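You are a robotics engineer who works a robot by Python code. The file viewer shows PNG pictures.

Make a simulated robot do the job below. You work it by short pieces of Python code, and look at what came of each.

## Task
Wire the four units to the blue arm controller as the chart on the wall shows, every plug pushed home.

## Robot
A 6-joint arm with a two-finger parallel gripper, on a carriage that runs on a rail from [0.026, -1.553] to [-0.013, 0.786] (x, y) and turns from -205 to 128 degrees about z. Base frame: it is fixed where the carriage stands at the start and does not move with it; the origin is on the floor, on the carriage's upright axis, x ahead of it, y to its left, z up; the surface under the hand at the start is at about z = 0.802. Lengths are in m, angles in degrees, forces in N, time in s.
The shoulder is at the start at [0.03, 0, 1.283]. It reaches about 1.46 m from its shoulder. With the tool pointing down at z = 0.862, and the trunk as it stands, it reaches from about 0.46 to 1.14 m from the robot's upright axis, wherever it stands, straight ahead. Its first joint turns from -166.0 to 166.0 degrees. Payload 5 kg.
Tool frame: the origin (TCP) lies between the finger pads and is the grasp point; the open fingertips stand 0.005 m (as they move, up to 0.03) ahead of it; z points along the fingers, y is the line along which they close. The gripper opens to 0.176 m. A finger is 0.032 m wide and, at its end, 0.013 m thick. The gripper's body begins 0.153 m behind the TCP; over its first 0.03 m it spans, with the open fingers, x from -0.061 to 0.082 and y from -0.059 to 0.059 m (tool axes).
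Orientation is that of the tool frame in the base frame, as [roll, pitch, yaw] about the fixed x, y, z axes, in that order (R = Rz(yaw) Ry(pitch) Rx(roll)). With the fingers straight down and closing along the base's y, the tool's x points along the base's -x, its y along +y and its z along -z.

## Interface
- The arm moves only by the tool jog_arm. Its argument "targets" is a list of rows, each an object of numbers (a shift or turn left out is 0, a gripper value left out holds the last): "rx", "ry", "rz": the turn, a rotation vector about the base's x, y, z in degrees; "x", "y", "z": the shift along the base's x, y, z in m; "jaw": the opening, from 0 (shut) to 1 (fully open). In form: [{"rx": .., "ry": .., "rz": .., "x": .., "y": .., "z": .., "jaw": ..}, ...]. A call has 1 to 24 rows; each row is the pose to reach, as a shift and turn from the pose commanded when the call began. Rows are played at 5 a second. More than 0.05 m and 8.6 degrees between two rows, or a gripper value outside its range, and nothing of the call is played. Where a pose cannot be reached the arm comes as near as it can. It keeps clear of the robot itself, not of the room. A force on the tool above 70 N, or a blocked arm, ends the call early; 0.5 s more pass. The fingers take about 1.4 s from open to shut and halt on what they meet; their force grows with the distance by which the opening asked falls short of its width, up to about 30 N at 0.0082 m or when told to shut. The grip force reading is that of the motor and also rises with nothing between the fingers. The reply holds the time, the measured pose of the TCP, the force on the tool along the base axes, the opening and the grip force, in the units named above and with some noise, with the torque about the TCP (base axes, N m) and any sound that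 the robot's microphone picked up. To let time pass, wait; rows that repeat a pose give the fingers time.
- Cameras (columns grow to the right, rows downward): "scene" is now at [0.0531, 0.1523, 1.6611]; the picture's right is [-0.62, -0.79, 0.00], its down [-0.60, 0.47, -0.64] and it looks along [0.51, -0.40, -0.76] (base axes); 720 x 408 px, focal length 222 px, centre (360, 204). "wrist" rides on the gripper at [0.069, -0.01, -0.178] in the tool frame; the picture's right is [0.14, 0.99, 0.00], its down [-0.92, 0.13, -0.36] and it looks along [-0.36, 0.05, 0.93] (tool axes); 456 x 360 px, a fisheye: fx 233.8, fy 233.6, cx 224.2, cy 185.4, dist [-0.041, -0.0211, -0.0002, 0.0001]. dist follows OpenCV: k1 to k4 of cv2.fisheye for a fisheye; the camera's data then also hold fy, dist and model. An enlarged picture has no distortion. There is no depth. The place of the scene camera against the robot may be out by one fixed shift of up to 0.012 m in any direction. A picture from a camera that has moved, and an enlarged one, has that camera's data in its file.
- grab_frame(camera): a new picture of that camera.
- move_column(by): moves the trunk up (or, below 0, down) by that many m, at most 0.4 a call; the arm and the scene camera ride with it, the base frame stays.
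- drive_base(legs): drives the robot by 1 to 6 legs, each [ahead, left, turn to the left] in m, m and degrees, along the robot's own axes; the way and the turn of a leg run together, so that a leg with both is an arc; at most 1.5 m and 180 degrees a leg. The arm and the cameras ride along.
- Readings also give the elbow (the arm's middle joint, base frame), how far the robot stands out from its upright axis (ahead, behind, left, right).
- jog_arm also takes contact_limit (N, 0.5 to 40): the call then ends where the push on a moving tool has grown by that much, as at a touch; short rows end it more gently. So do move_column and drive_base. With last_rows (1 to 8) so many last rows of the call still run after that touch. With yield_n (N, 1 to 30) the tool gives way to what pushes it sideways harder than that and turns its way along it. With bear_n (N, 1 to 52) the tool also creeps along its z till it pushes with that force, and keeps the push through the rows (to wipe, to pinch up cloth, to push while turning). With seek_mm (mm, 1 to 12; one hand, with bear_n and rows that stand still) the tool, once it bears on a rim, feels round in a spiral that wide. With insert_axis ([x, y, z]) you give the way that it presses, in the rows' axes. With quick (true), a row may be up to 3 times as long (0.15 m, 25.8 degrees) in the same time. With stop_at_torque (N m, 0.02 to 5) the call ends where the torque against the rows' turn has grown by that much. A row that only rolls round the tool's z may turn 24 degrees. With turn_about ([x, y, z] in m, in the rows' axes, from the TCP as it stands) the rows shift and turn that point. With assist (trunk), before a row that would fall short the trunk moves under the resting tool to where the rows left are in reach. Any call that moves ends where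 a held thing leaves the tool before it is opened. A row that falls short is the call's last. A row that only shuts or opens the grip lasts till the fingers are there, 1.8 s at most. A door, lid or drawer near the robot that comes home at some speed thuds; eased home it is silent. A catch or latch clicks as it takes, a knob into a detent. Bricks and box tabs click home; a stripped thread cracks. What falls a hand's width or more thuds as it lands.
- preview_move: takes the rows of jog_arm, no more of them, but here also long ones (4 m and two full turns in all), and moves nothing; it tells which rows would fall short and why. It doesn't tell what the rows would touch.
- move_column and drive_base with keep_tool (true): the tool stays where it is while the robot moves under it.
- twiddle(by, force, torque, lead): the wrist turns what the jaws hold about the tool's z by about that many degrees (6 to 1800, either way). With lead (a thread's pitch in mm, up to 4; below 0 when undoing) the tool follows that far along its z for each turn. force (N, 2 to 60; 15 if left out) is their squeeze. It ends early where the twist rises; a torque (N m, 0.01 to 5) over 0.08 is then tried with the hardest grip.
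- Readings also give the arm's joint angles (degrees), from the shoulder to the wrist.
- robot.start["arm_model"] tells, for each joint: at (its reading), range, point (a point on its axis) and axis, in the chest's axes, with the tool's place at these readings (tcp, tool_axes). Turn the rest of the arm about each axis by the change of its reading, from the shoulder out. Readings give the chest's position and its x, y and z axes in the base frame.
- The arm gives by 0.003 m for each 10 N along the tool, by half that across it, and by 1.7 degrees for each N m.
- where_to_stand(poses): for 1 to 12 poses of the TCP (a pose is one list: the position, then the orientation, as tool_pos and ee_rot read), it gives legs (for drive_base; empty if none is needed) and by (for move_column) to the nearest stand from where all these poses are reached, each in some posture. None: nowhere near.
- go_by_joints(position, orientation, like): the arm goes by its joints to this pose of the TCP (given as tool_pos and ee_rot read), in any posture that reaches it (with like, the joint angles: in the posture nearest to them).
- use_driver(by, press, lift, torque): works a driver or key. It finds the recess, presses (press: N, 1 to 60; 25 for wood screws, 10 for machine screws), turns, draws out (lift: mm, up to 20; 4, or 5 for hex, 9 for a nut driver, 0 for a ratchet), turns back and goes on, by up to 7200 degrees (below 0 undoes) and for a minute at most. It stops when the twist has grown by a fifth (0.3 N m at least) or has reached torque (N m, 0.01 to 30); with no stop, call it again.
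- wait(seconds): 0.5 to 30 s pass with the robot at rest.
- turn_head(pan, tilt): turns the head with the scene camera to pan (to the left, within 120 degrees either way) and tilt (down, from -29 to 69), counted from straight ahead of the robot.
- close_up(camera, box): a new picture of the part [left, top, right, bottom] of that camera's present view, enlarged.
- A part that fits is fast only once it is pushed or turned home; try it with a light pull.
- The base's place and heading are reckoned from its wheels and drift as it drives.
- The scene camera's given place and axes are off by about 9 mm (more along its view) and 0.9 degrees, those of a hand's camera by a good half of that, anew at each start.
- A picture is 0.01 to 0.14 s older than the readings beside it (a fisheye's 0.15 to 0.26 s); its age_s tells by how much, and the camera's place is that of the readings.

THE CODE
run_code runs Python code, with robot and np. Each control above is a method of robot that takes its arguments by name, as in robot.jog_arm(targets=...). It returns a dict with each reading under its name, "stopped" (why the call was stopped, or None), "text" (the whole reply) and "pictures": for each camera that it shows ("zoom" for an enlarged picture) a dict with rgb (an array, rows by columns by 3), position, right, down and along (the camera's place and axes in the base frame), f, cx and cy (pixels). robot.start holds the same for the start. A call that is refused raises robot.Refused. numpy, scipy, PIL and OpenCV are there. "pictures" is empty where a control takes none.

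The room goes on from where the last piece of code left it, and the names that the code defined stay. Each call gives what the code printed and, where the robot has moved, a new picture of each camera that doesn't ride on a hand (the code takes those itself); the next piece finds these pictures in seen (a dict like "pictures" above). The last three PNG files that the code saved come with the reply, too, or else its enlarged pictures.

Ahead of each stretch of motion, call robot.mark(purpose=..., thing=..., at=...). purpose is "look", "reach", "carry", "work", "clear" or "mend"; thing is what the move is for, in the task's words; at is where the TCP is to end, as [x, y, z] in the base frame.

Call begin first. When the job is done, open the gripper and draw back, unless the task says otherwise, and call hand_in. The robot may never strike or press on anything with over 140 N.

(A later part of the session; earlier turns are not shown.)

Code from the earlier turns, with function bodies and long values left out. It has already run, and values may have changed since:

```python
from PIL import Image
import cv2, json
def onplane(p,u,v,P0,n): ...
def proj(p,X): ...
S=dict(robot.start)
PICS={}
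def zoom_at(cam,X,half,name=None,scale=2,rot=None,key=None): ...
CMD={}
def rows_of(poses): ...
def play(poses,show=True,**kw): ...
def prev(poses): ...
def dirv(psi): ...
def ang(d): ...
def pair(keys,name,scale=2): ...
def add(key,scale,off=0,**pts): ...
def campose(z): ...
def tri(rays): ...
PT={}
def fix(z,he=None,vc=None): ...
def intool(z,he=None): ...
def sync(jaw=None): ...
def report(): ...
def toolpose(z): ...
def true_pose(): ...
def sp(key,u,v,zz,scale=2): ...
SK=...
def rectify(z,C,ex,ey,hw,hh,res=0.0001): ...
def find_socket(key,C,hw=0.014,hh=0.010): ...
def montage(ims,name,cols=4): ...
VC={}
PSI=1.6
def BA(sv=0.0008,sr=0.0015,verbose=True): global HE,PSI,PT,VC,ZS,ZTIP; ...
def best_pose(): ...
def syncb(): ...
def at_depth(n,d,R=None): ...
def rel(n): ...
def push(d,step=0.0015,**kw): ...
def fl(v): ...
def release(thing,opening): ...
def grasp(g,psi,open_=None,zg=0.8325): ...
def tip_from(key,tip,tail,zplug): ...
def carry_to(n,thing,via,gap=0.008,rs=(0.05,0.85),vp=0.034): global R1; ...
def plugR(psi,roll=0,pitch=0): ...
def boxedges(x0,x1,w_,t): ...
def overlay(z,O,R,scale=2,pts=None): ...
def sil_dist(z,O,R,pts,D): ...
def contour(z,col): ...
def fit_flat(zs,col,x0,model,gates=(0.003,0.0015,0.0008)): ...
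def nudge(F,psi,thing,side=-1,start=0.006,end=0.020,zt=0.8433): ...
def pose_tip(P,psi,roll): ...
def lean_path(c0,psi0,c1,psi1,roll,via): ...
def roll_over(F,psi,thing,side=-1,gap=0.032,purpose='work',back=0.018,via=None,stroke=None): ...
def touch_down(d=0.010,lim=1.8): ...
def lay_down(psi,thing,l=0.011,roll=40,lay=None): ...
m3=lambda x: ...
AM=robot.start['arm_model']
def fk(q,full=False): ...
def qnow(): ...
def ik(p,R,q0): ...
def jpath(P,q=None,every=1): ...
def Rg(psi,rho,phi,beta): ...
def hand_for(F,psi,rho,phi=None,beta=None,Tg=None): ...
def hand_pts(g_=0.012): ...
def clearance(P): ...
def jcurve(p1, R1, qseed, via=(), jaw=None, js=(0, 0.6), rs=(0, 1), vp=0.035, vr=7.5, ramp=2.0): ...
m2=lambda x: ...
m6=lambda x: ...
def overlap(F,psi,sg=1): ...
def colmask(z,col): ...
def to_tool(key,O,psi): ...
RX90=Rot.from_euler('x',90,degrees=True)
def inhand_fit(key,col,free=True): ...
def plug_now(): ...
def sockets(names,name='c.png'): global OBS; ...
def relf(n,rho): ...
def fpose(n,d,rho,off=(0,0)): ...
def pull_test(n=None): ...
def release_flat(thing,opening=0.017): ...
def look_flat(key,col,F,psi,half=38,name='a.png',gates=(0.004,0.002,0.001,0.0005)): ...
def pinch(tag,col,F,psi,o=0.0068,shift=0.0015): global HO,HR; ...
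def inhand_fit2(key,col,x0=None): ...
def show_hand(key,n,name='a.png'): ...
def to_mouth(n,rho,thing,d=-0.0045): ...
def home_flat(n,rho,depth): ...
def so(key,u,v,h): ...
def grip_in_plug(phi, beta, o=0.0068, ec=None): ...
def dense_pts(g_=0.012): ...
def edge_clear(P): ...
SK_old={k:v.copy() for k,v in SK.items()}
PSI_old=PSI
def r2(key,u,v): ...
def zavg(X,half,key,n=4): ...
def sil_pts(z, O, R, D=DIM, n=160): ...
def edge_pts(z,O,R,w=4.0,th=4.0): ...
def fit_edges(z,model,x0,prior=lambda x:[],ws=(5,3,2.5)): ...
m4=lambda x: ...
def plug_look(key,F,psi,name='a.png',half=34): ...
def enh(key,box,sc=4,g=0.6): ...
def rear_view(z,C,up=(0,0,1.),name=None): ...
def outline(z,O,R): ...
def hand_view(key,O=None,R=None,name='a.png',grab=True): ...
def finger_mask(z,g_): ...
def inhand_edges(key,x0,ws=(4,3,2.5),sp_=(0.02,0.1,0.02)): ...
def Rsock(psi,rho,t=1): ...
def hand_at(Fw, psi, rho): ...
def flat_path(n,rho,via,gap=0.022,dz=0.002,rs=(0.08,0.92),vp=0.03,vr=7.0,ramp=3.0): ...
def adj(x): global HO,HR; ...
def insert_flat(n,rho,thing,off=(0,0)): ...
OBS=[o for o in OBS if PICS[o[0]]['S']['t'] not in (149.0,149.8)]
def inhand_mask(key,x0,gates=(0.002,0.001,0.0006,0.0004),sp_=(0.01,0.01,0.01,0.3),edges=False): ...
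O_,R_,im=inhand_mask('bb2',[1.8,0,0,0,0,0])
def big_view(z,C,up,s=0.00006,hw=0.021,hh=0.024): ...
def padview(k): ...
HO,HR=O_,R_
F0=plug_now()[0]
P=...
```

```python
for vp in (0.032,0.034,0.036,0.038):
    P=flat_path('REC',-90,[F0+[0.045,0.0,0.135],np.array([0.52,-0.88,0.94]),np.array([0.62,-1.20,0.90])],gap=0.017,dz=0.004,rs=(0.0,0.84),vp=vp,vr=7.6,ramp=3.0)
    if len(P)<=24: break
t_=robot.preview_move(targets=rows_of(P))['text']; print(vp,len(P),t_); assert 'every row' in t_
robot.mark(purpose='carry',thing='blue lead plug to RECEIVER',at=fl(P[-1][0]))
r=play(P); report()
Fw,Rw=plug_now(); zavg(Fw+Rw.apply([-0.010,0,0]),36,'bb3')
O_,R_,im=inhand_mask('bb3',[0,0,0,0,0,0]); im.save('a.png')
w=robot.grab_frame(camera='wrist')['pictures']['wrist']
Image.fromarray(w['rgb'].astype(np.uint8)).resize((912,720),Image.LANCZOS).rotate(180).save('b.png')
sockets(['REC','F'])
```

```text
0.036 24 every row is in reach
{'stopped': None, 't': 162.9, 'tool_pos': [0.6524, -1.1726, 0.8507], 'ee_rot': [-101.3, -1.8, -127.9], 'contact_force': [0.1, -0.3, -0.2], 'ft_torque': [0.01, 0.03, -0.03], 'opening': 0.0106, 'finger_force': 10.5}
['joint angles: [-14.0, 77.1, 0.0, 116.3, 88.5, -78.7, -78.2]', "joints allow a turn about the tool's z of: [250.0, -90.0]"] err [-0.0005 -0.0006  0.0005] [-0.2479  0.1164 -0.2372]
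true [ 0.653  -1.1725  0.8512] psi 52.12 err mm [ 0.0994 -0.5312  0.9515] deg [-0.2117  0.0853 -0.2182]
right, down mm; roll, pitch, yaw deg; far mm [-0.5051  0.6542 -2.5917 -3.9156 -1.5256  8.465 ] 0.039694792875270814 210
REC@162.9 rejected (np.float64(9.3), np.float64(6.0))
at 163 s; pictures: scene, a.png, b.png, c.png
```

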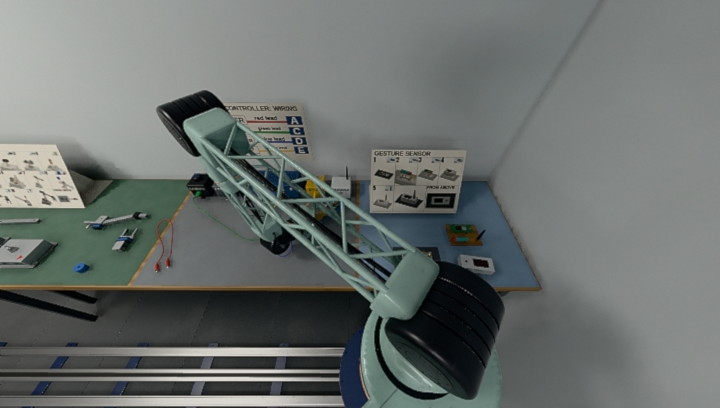

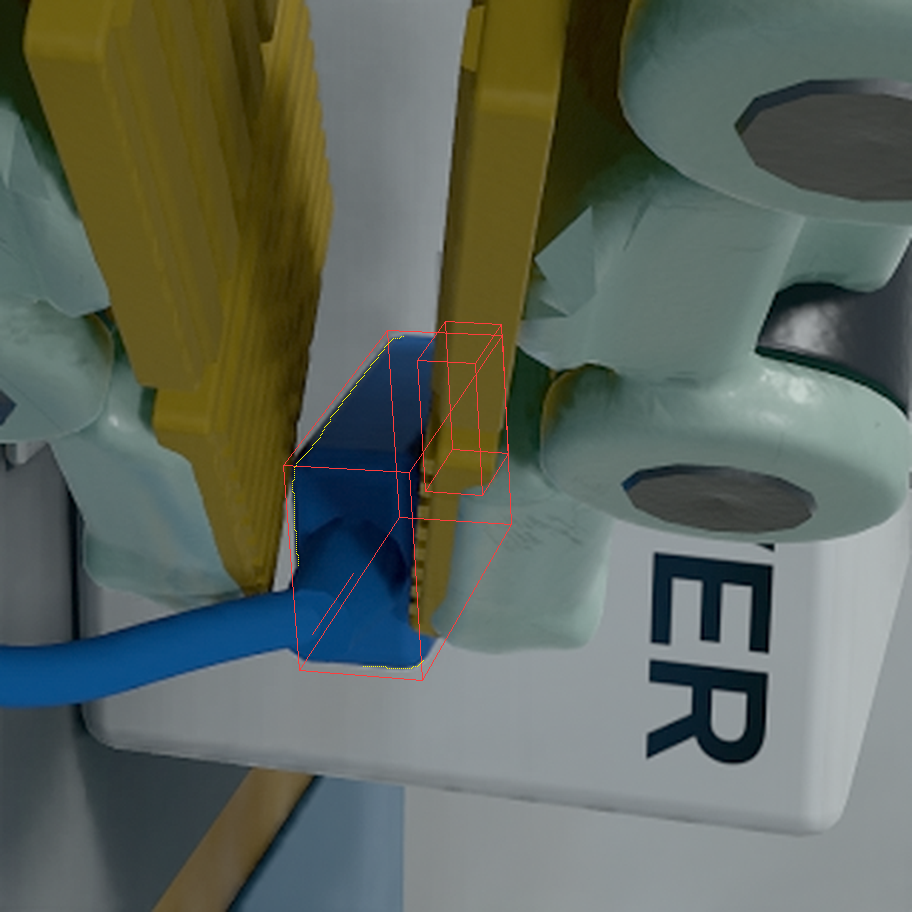

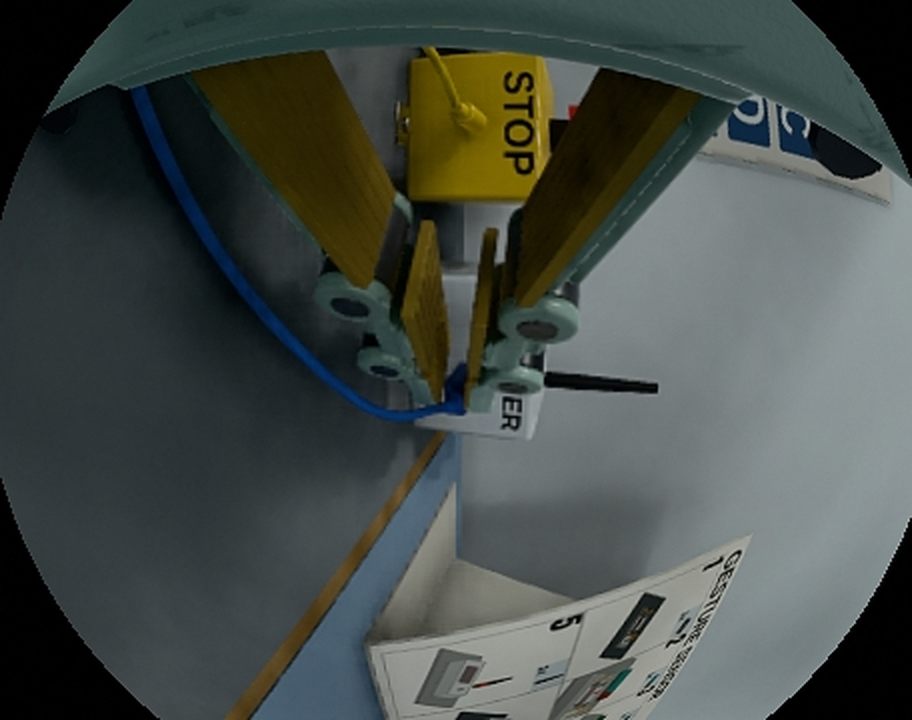

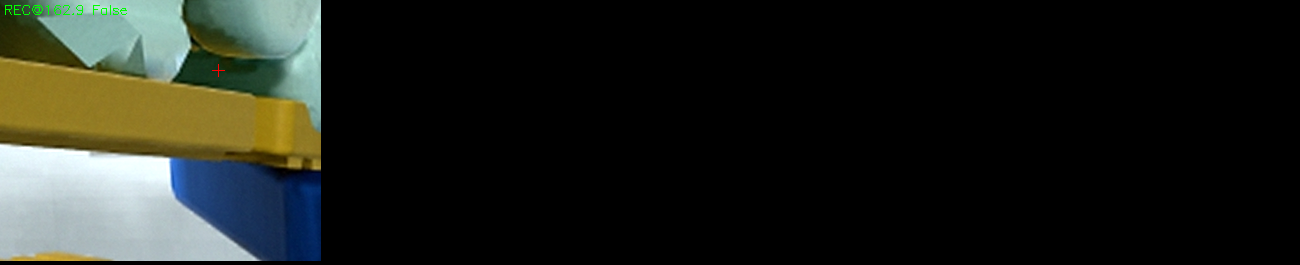

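```python
O2,R2_,im=inhand_mask('bb2',[0,0,0,0,0,0],gates=(0.0005,0.0004,0.0003),sp_=(0.03,0.03,0.03,1.0),edges=True)
O3,R3_,im=inhand_mask('bb3',[0,0,0,0,0,0],gates=(0.0007,0.0004,0.0003),sp_=(0.03,0.03,0.03,1.0),edges=True)
def padview2(k,O,R):
    zv=big_view(intool(PICS[k]),np.array([0.008,0,0.027]),[-1,0,0],s=0.00005,hw=0.017,hh=0.021); return outline(zv,O,R*RX90)
Image.fromarray(np.concatenate([padview2('bb2',O2,R2_),padview2('bb3',O3,R3_)],1)).save('a.png')
print(O2*1e3,O3*1e3,HO*1e3); relf('REC',-90)
zoom_at('scene',SK['REC']+[-0.01,0.04,0],34,'b.png',key='rec_s1')
ks=[o[0] for o in OBS if o[1]=='REC']; print(ks,[o[0] for o in OBS if o[1]=='STOP'],list(PT))
```

```text
right, down mm; roll, pitch, yaw deg; far mm [-0.3308  0.0742 -2.4587 -0.8406 -1.0754  0.0207] 0.02679475328492696 61
right, down mm; roll, pitch, yaw deg; far mm [-0.3665  0.1101 -1.0362 -3.9443 -2.8345  0.0091] 0.021077280965923907 58
[-5.7023 -5.741  46.8976] [-6.9021 -6.242  46.0843] [-5.4699 -5.3635 47.1872]
blade tip rel. socket (in, left, up) mm [-17.01  -0.74   4.89] rot [-0.22  0.59 -0.22]
['REC@41.2', 'REC@42.5', 'REC@102.3', 'REC@103.8', 'REC@105.9', 'REC@107.9'] ['STOP@41.2'] ['Pbl', 'Rbr', 'powscrew', 'g1tip', 'g2tip', 'r2tip', 'r1tip', 'y2tip', 'A', 'B', 'C', 'POW', 'F', 'E', 'D', 'CAM', 'REC', 'STOP']
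at 163 s; pictures: a.png, b.png
```

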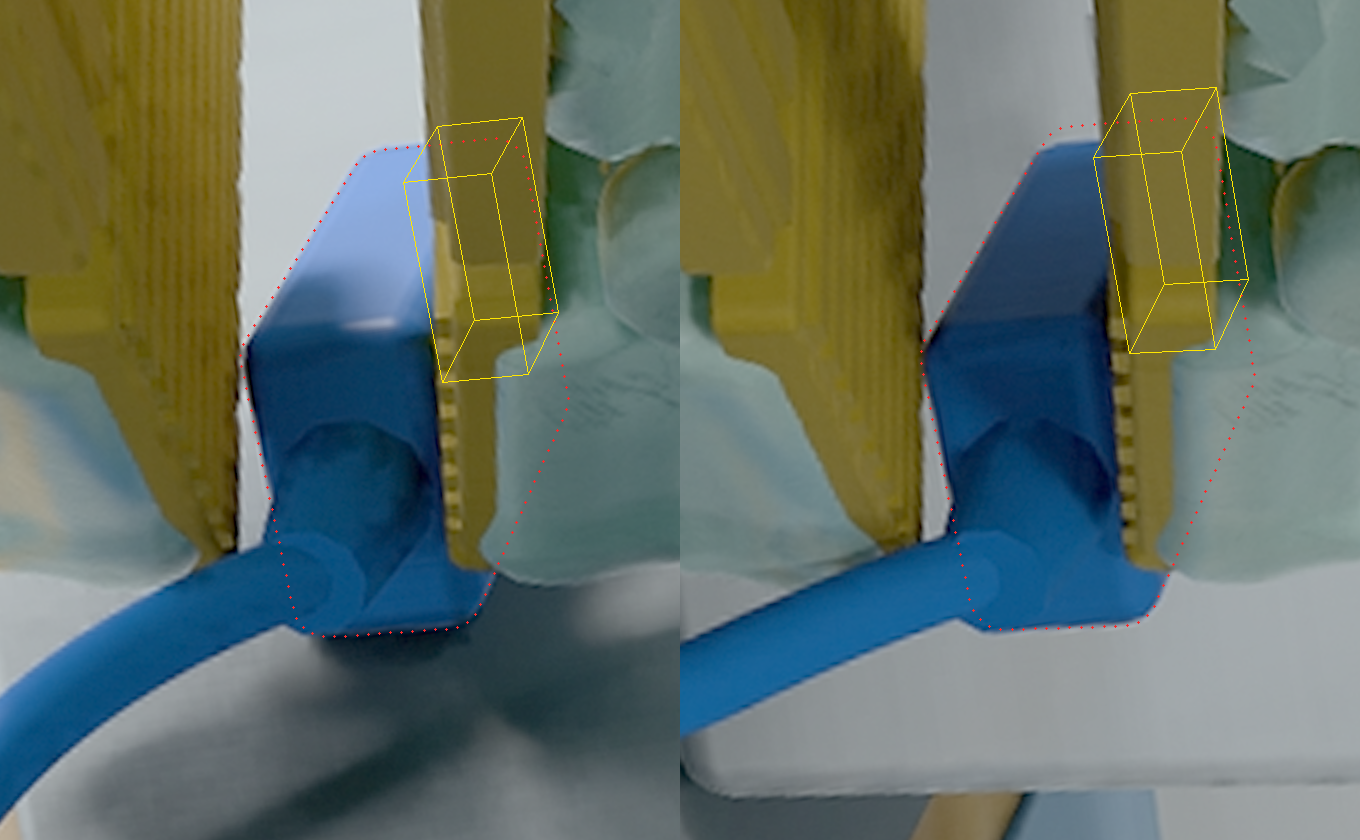

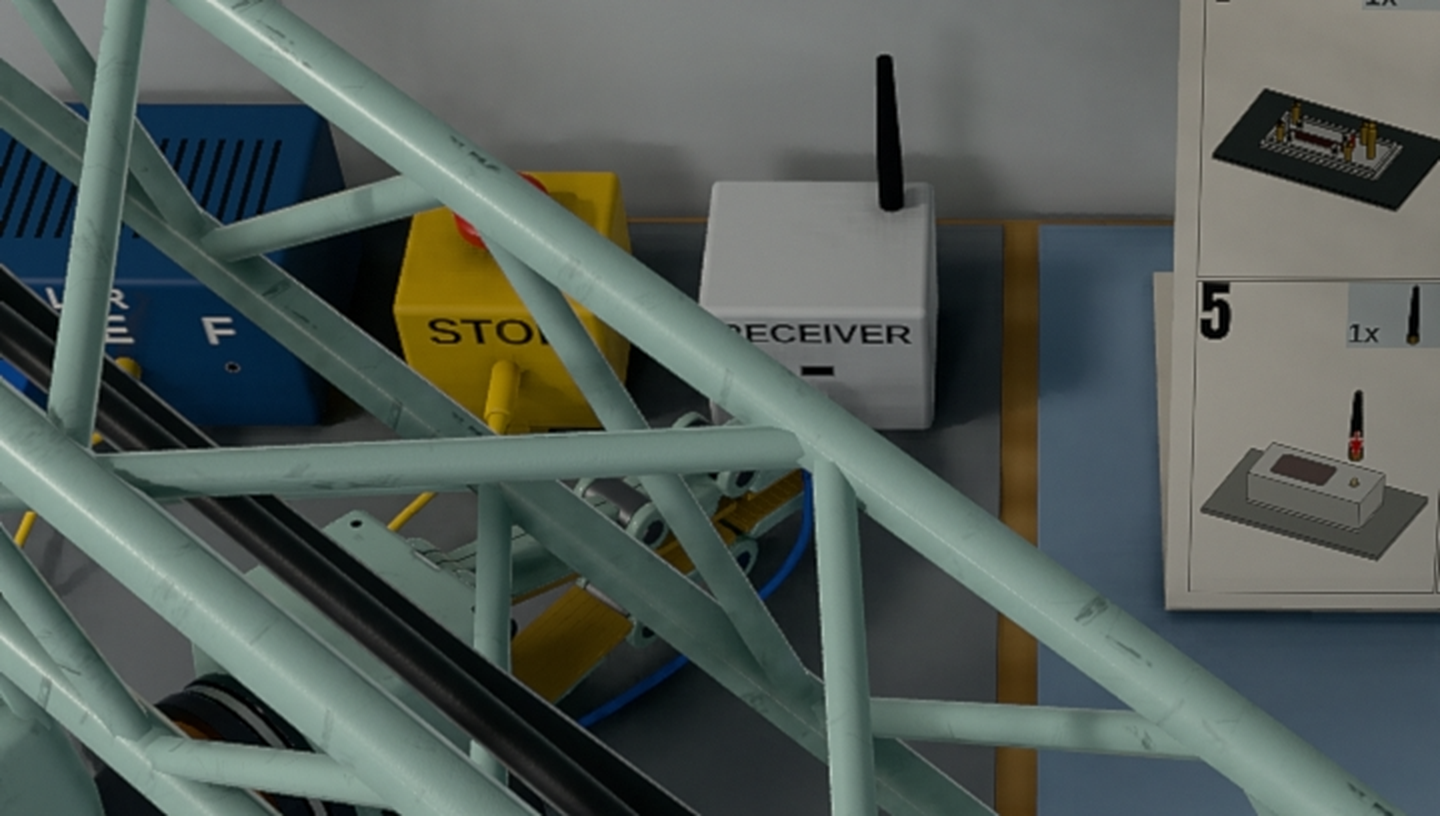

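```python
HO,HR=O2+[-0.00015,0,0],R2_
print('corner',(HO+HR.apply([-0.028,-0.005,0.0085]))*1e3,HR.apply([0,1.,0]))
def face(z,C,hw=0.046,hh=0.04,s=0.000125,g=0.7):
    a=np.arange(-hw,hw,s); b=np.arange(-hh,hh,s)
    X=C+a[None,:,None]*dirv(PSI-90)+b[:,None,None]*np.array([0,0,-1.])-z['position']; dd=X@z['along']
    im=cv2.remap(z['rgb'].astype(np.float32),(z['cx']+z['f']*(X@z['right'])/dd).astype(np.float32),(z['cy']+z['f']*(X@z['down'])/dd).astype(np.float32),cv2.INTER_CUBIC)
    im=(255*(np.clip(im,0,255)/255)**g).astype(np.uint8); return im
zavg(SK['REC']+[0,-0.01,0.004],42,'rec_w1')
i1=face(fix(PICS['rec_w1']),SK['REC'])
def oldface(k):
    z=fix(PICS[k]); o=[o for o in OBS if o[0]==k][0]; return face(z,onplane(z,o[2],o[3],SK_old['REC'],dirv(PSI_old)))
i2=oldface('REC@42.5'); i3=oldface('REC@103.8'); i4=oldface('REC@41.2')
for i_ in (i1,i2,i3,i4): cv2.rectangle(i_,(368-58,320-28),(368+58,320+28),(255,0,0),1)
Image.fromarray(np.concatenate([np.concatenate([i1,i2],1),np.concatenate([i3,i4],1)],0)).save('a.png')
Image.fromarray(padview2('bb3',HO,HR)).save('b.png')
```

```text
corner [ 5.3307 -4.3649 19.4331] [0.0003 0.973  0.2309]
at 163 s; pictures: a.png, b.png
```

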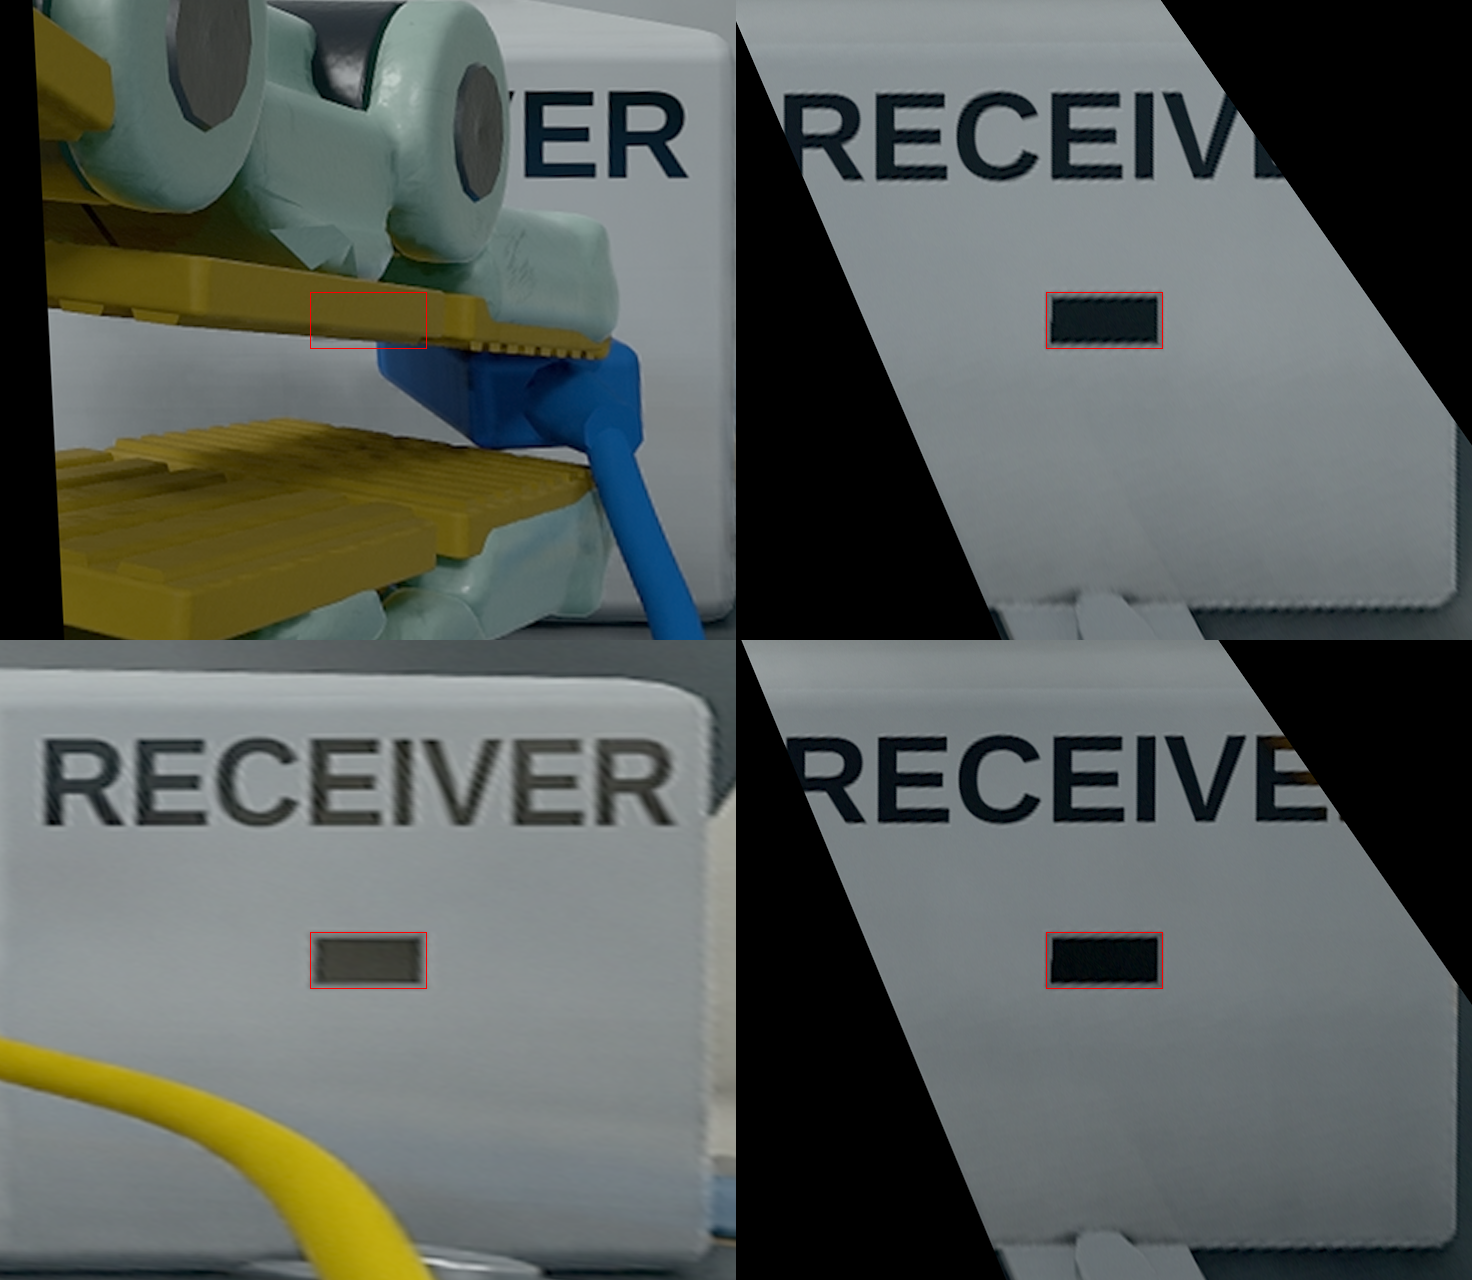

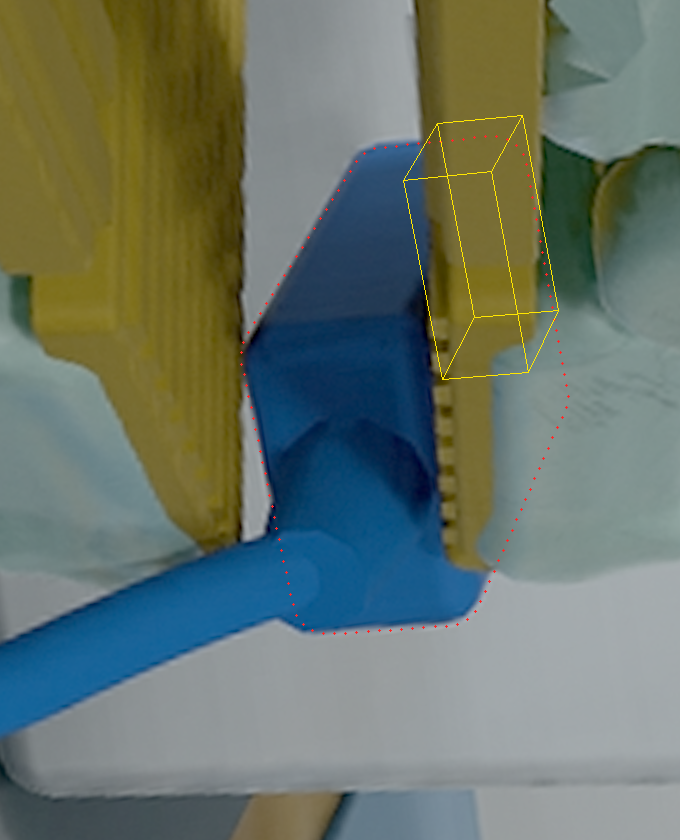

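```python
def set_off(right,up): VC[S['t']]=np.r_[-(right*1e-3*dirv(PSI-90)+[0,0,up*1e-3]),0,0,0]
set_off(0.4,1.05); PIT=0.0; relf('REC',-90); clearance([(*fpose('REC',0.009,-90),None)])
r=to_mouth('REC',-90,'blue lead plug to RECEIVER')
zavg(SK['REC']+[0,-0.01,0.004],44,'rec_w2'); i5=face(fix(PICS['rec_w2']),SK['REC']); cv2.rectangle(i5,(368-58,320-28),(368+58,320+28),(255,0,0),1)
def face_off(im,box=(560,80,700,190)):
    T=i1[box[1]:box[3],box[0]:box[2]].mean(2).astype(np.float32); m=cv2.matchTemplate(im[box[1]-35:box[3]+35,box[0]-35:box[2]+35].mean(2).astype(np.float32),T,cv2.TM_CCOEFF_NORMED)
    _,mx,_,loc=cv2.minMaxLoc(m); o=(0.4+(loc[0]-35)*0.125,1.05-(loc[1]-35)*0.125); print('match',round(mx,2),'socket right, up mm',o); return o
set_off(*face_off(i5)); relf('REC',-90)
Image.fromarray(np.concatenate([i1,i5],1)).save('a.png'); Image.fromarray(padview2('rec_w2',HO,HR)).save('b.png')
zoom_at('scene',SK['REC']+[-0.01,0.04,0],34,'c.png',key='rec_s2')
```

```text
blade tip rel. socket (in, left, up) mm [-16.93   0.24   4.42] rot [-2.66 -0.52  0.64]
{'body': [22.0, 117.0, 228.0], 'cam': [74.0, 196.0, 305.0], 'wrist': [44.0, 214.0, 326.0], 'finger': [14.0, 8.0, 116.0]} (table, boxes, wall mm)
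{'stopped': None, 't': 164.4, 'tool_pos': [0.6653, -1.1726, 0.8467], 'ee_rot': [-103.5, -0.1, -128.6], 'contact_force': [-0.4, 0.0, -0.7], 'ft_torque': [-0.01, -0.02, -0.03], 'opening': 0.0106, 'finger_force': 10.5}
['joint angles: [-12.7, 76.1, 0.0, 116.0, 87.3, -76.7, -77.7]', "joints allow a turn about the tool's z of: [250.0, -90.0]"] err [-0.0005 -0.0008 -0.0006] [ 0.003   0.1884 -0.1139]
match 1.0 socket right, up mm (-0.475, -0.44999999999999996)
blade tip rel. socket (in, left, up) mm [-4.38 -0.99  0.01] rot [ 0.05  0.21 -0.02]
at 164 s; pictures: scene, a.png, b.png, c.png
```

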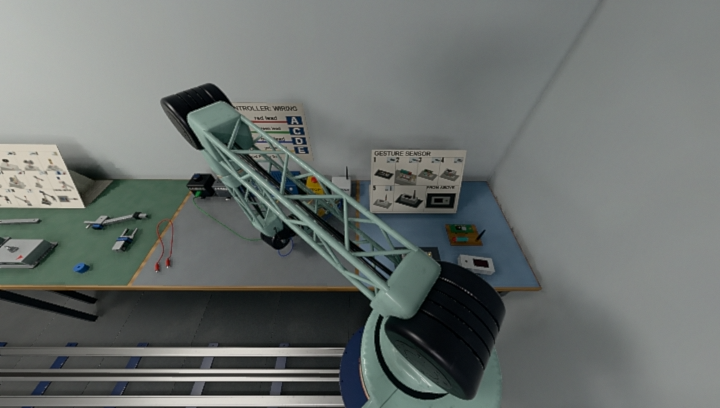

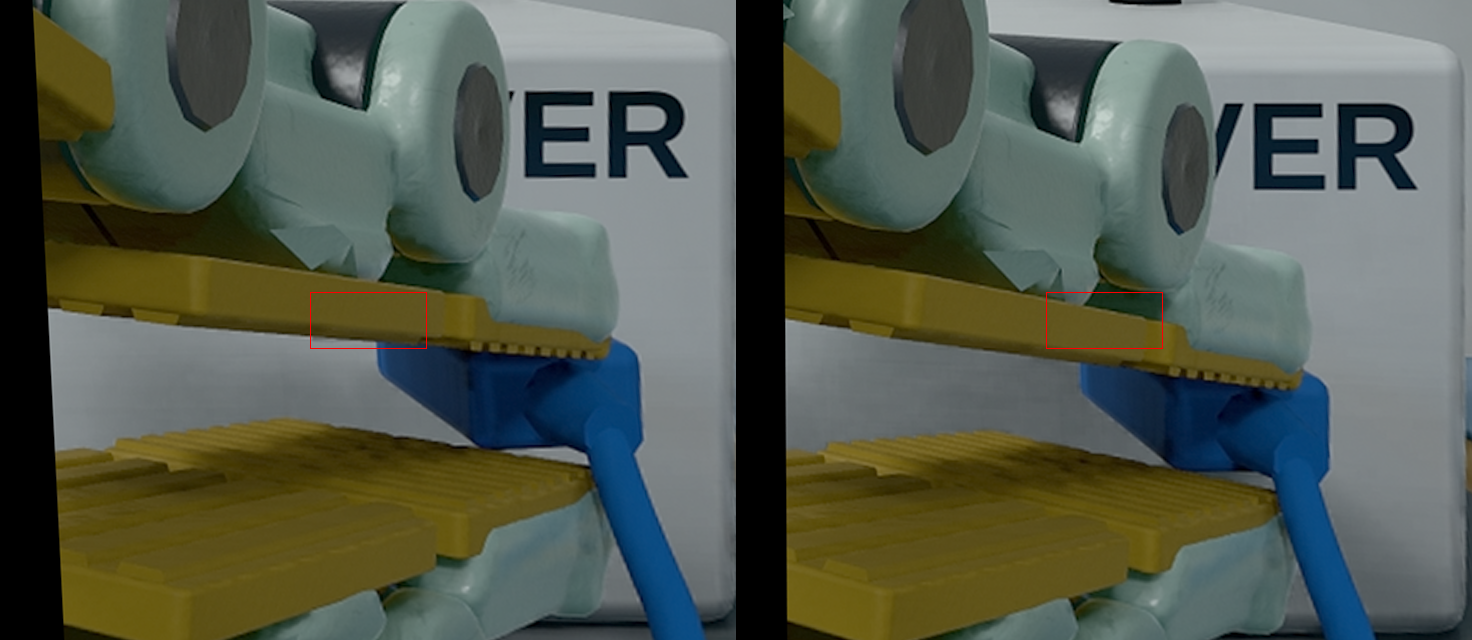

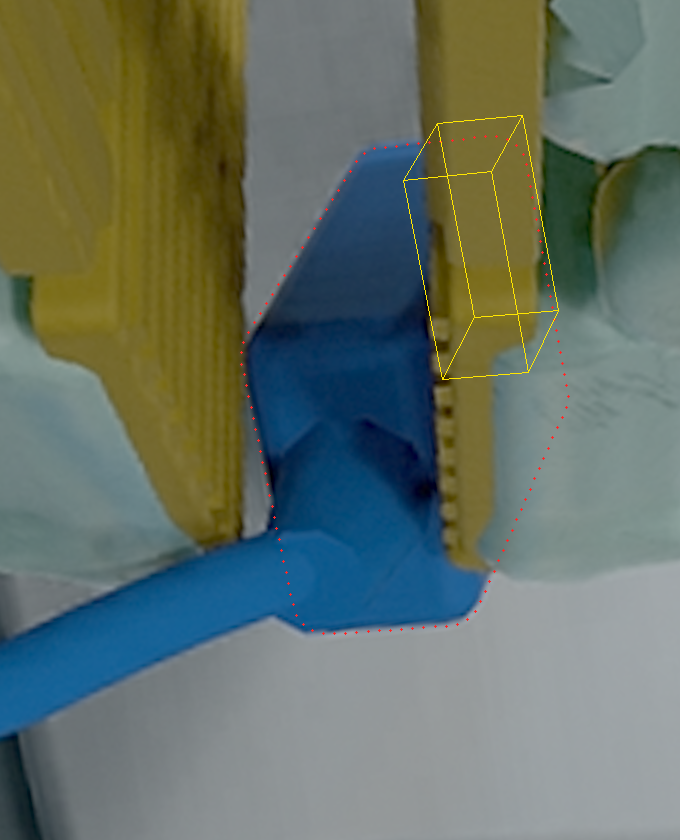

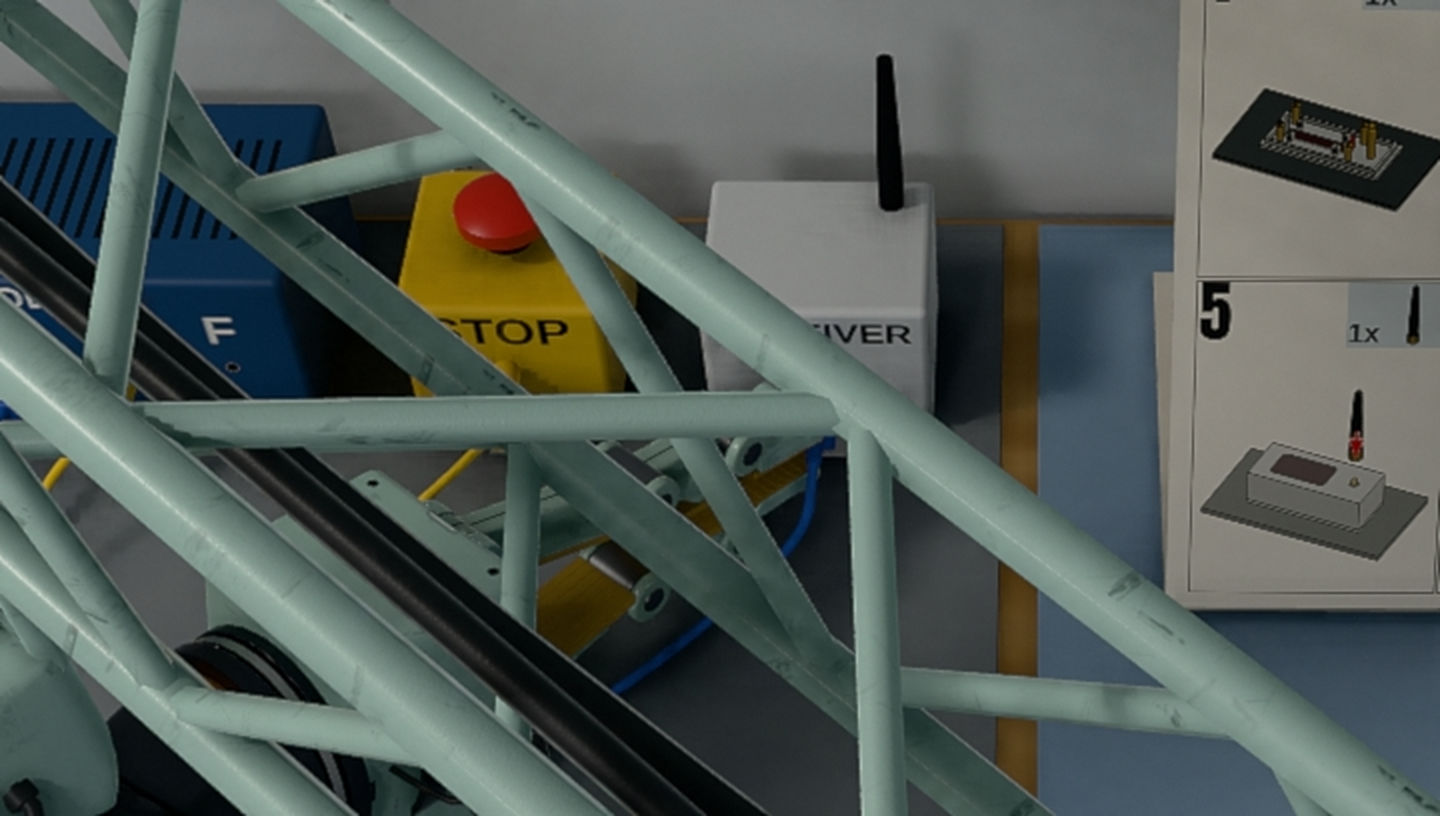

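```python
syncb(); robot.mark(purpose='work',thing='blue lead plug into RECEIVER',at=fl(fpose('REC',0.009,-90)[0]))
r=play([(*fpose('REC',d,-90),None) for d in (-0.0027,-0.001,0.0006,0.0022,0.004)],contact_limit=8)
def rec_look(key):
    zavg(SK['REC']+[0,-0.01,0.004],44,key); im=face(fix(PICS[key],vc=np.zeros(6)),SK['REC']); cv2.rectangle(im,(368-58,320-28),(368+58,320+28),(255,0,0),1)
    set_off(*face_off(im)); o=relf('REC',-90); Image.fromarray(im).save('a.png'); Image.fromarray(padview2(key,HO,HR)).save('b.png'); return o
o=rec_look('rec_w3')
```

```text
{'stopped': None, 't': 165.9, 'tool_pos': [0.6716, -1.1702, 0.8484], 'ee_rot': [-103.5, -0.2, -128.8], 'contact_force': [-2.8, 0.8, 1.4], 'ft_torque': [-0.04, -0.06, -0.09], 'opening': 0.0106, 'finger_force': 10.7}
['joint angles: [-12.4, 76.1, 0.0, 115.1, 87.4, -76.8, -78.6]', "joints allow a turn about the tool's z of: [250.0, -90.0]"] err [-0.0027  0.0015  0.0011] [-0.0748  0.2509 -0.3141]
match 0.99 socket right, up mm (-0.22499999999999998, 0.675)
blade tip rel. socket (in, left, up) mm [1.69 1.37 0.06] rot [-0.05  0.2  -0.26]
at 166 s; pictures: scene, a.png, b.png
```

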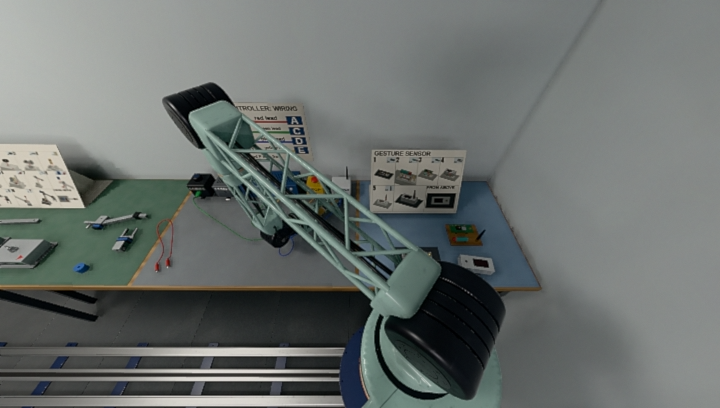

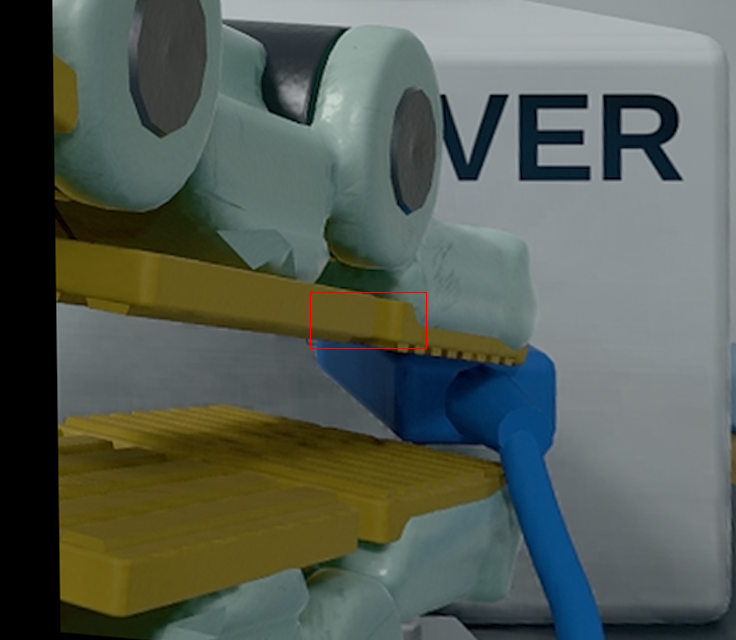

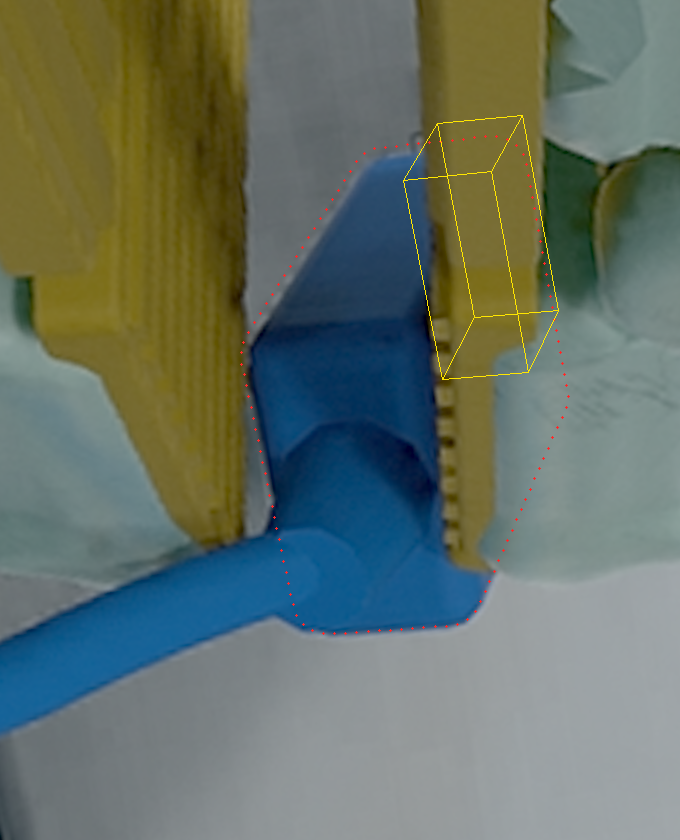

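```python
r=home_flat('REC',-90,0.0037)
o=rec_look('rec_w4')
zoom_at('scene',SK['REC']+[-0.01,0.04,0],34,'c.png',key='rec_s3')
```

```text
{'stopped': None, 't': 167.7, 'tool_pos': [0.6777, -1.1691, 0.8481], 'ee_rot': [-103.1, -0.2, -129.2], 'contact_force': [-15.8, -0.3, 2.9], 'ft_torque': [-0.07, -0.02, -0.47], 'opening': 0.0106, 'finger_force': 28.7}
['joint angles: [-11.9, 76.2, 0.0, 114.2, 87.5, -77.1, -79.5]', "joints allow a turn about the tool's z of: [250.0, -90.0]", 'heard: snap'] err [-0.0071  0.0024  0.0008] [-0.3248 -0.0604 -0.7134]
blade tip rel. socket (in, left, up) mm [8.39 1.08 1.8 ] rot [-0.29 -0.1  -0.59]
match 1.0 socket right, up mm (0.525, 1.425)
blade tip rel. socket (in, left, up) mm [8.39 1.6  0.38] rot [-0.29 -0.1  -0.59]
at 168 s; pictures: scene, a.png, b.png, c.png
```

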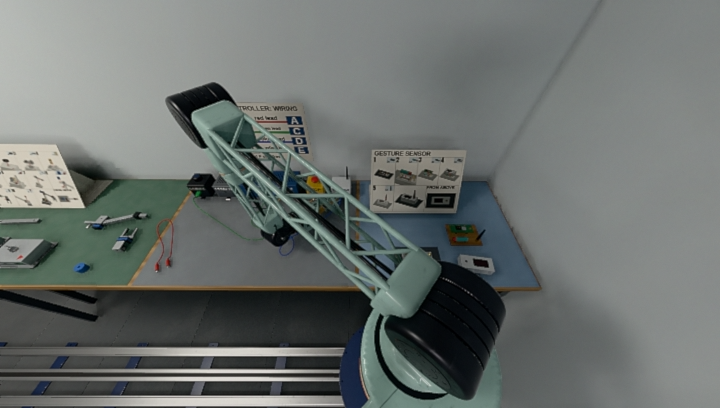

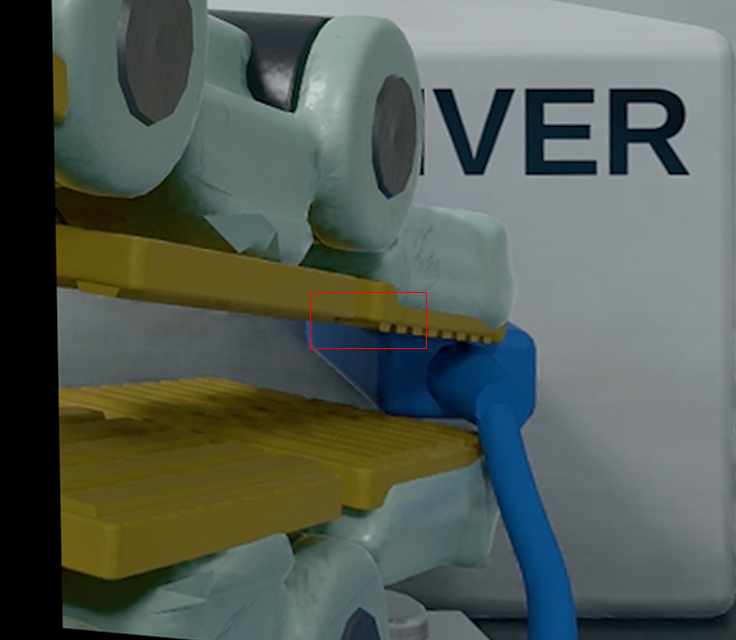

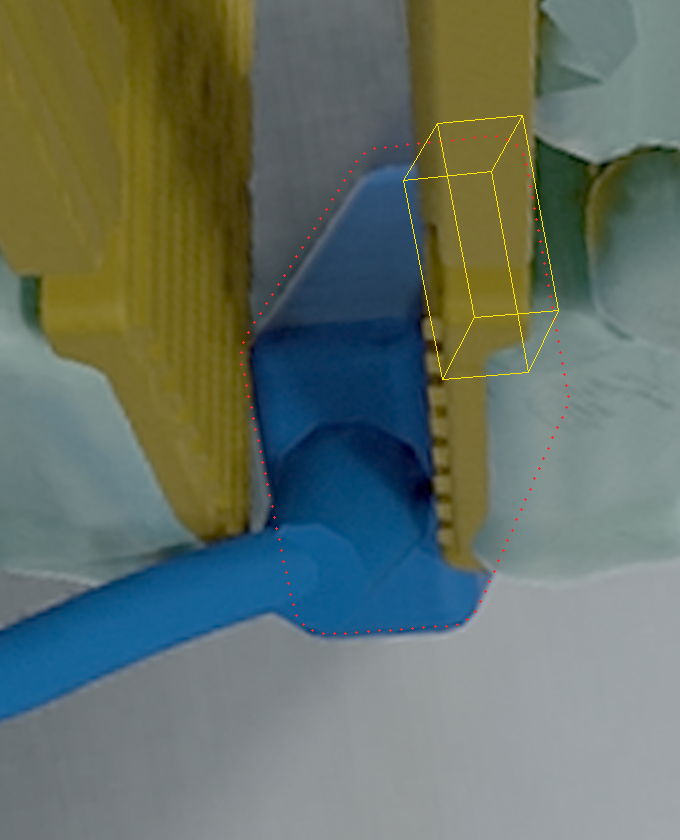

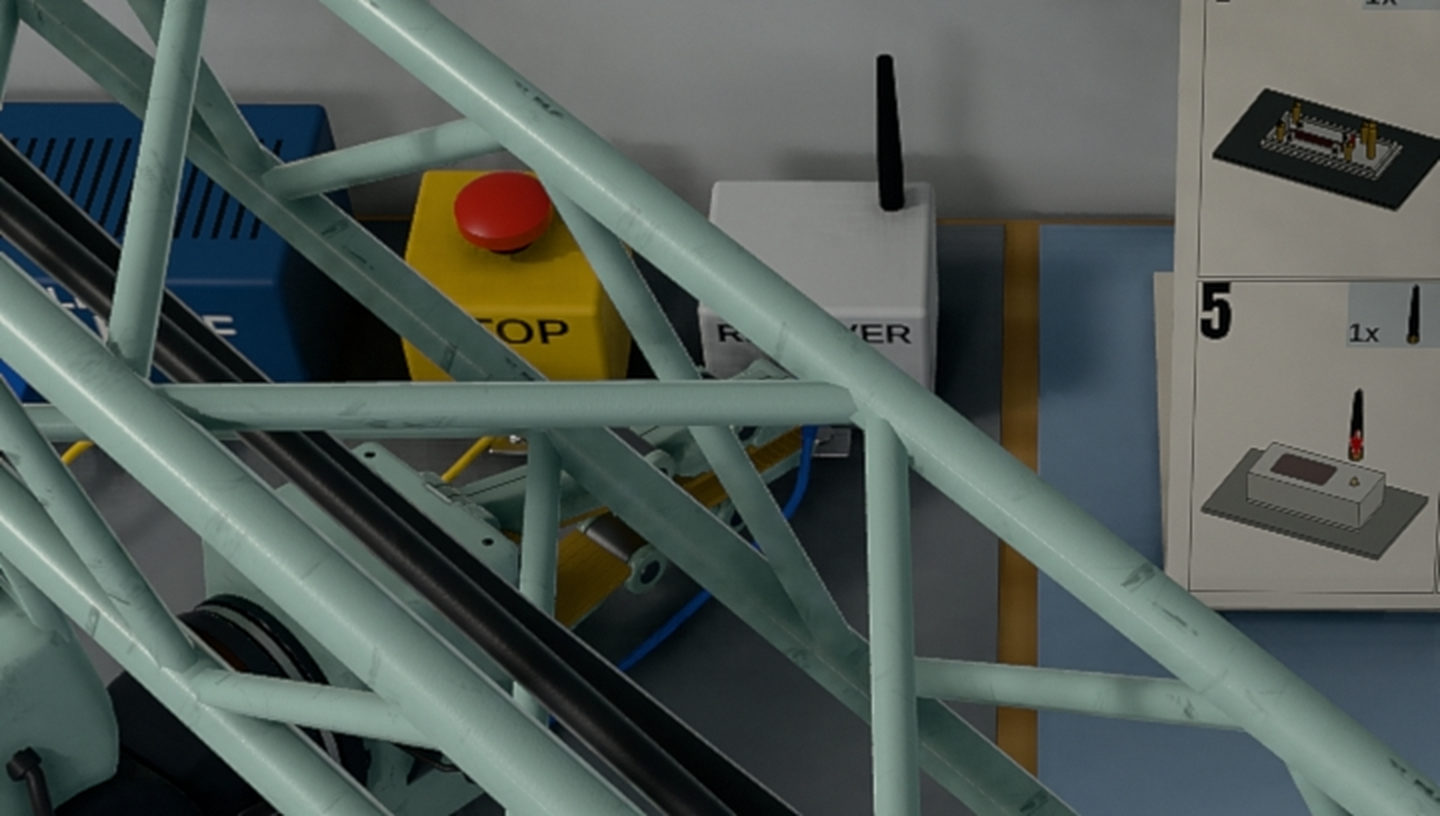

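```python
r=push(-0.0088,step=0.003)
o=rec_look('rec_w5')
if S['contact_force'][0]>2.5 and o[0]>7.3:
    CMD['p']=CMD['p']; r=release_flat('blue lead plug in RECEIVER'); report()
    zoom_at('wrist',SK['REC']+[-0.02,0.0,0],50,'b.png',key='rec_rel')
    zoom_at('scene',SK['REC']+[-0.05,0.08,0],44,'c.png',key='rec_s4')
    w=robot.grab_frame(camera='wrist')['pictures']['wrist']
    Image.fromarray(w['rgb'].astype(np.uint8)).resize((912,720),Image.LANCZOS).rotate(180).save('a.png')
```

```text
{'stopped': None, 't': 168.5, 'tool_pos': [0.6781, -1.1709, 0.8473], 'ee_rot': [-102.8, 0.1, -128.1], 'contact_force': [7.8, -1.0, 4.9], 'ft_torque': [-0.11, -0.22, 0.16], 'opening': 0.0106, 'finger_force': 28.7}
['joint angles: [-12.0, 76.5, 0.0, 114.9, 86.5, -77.7, -78.3]', "joints allow a turn about the tool's z of: [250.0, -90.0]"] err [0.0021 0.0007 0.    ] [-0.2746 -0.4849  0.3856]
match 1.0 socket right, up mm (0.15000000000000002, -0.44999999999999996)
blade tip rel. socket (in, left, up) mm [8.38 1.61 0.42] rot [-0.24 -0.48  0.41]
{'stopped': None, 't': 170.7, 'tool_pos': [0.6565, -1.1552, 0.8487], 'ee_rot': [-103.1, -0.2, -128.4], 'contact_force': [0.7, -0.3, 0.2], 'ft_torque': [-0.04, 0.0, 0.01], 'opening': 0.0172, 'finger_force': 0.0}
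['joint angles: [-14.6, 76.1, 0.0, 115.1, 89.1, -76.8, -78.7]', "joints allow a turn about the tool's z of: [250.0, -90.0]"] err [-0.0022  0.0019 -0.0008] [-0.3243 -0.0627  0.0866]
true [ 0.6569 -1.1556  0.8486] psi 51.7 err mm [-1.8456  1.4545 -0.9374] deg [-0.2835 -0.0902  0.1826]
at 171 s; pictures: scene, b.png, c.png, a.png
```

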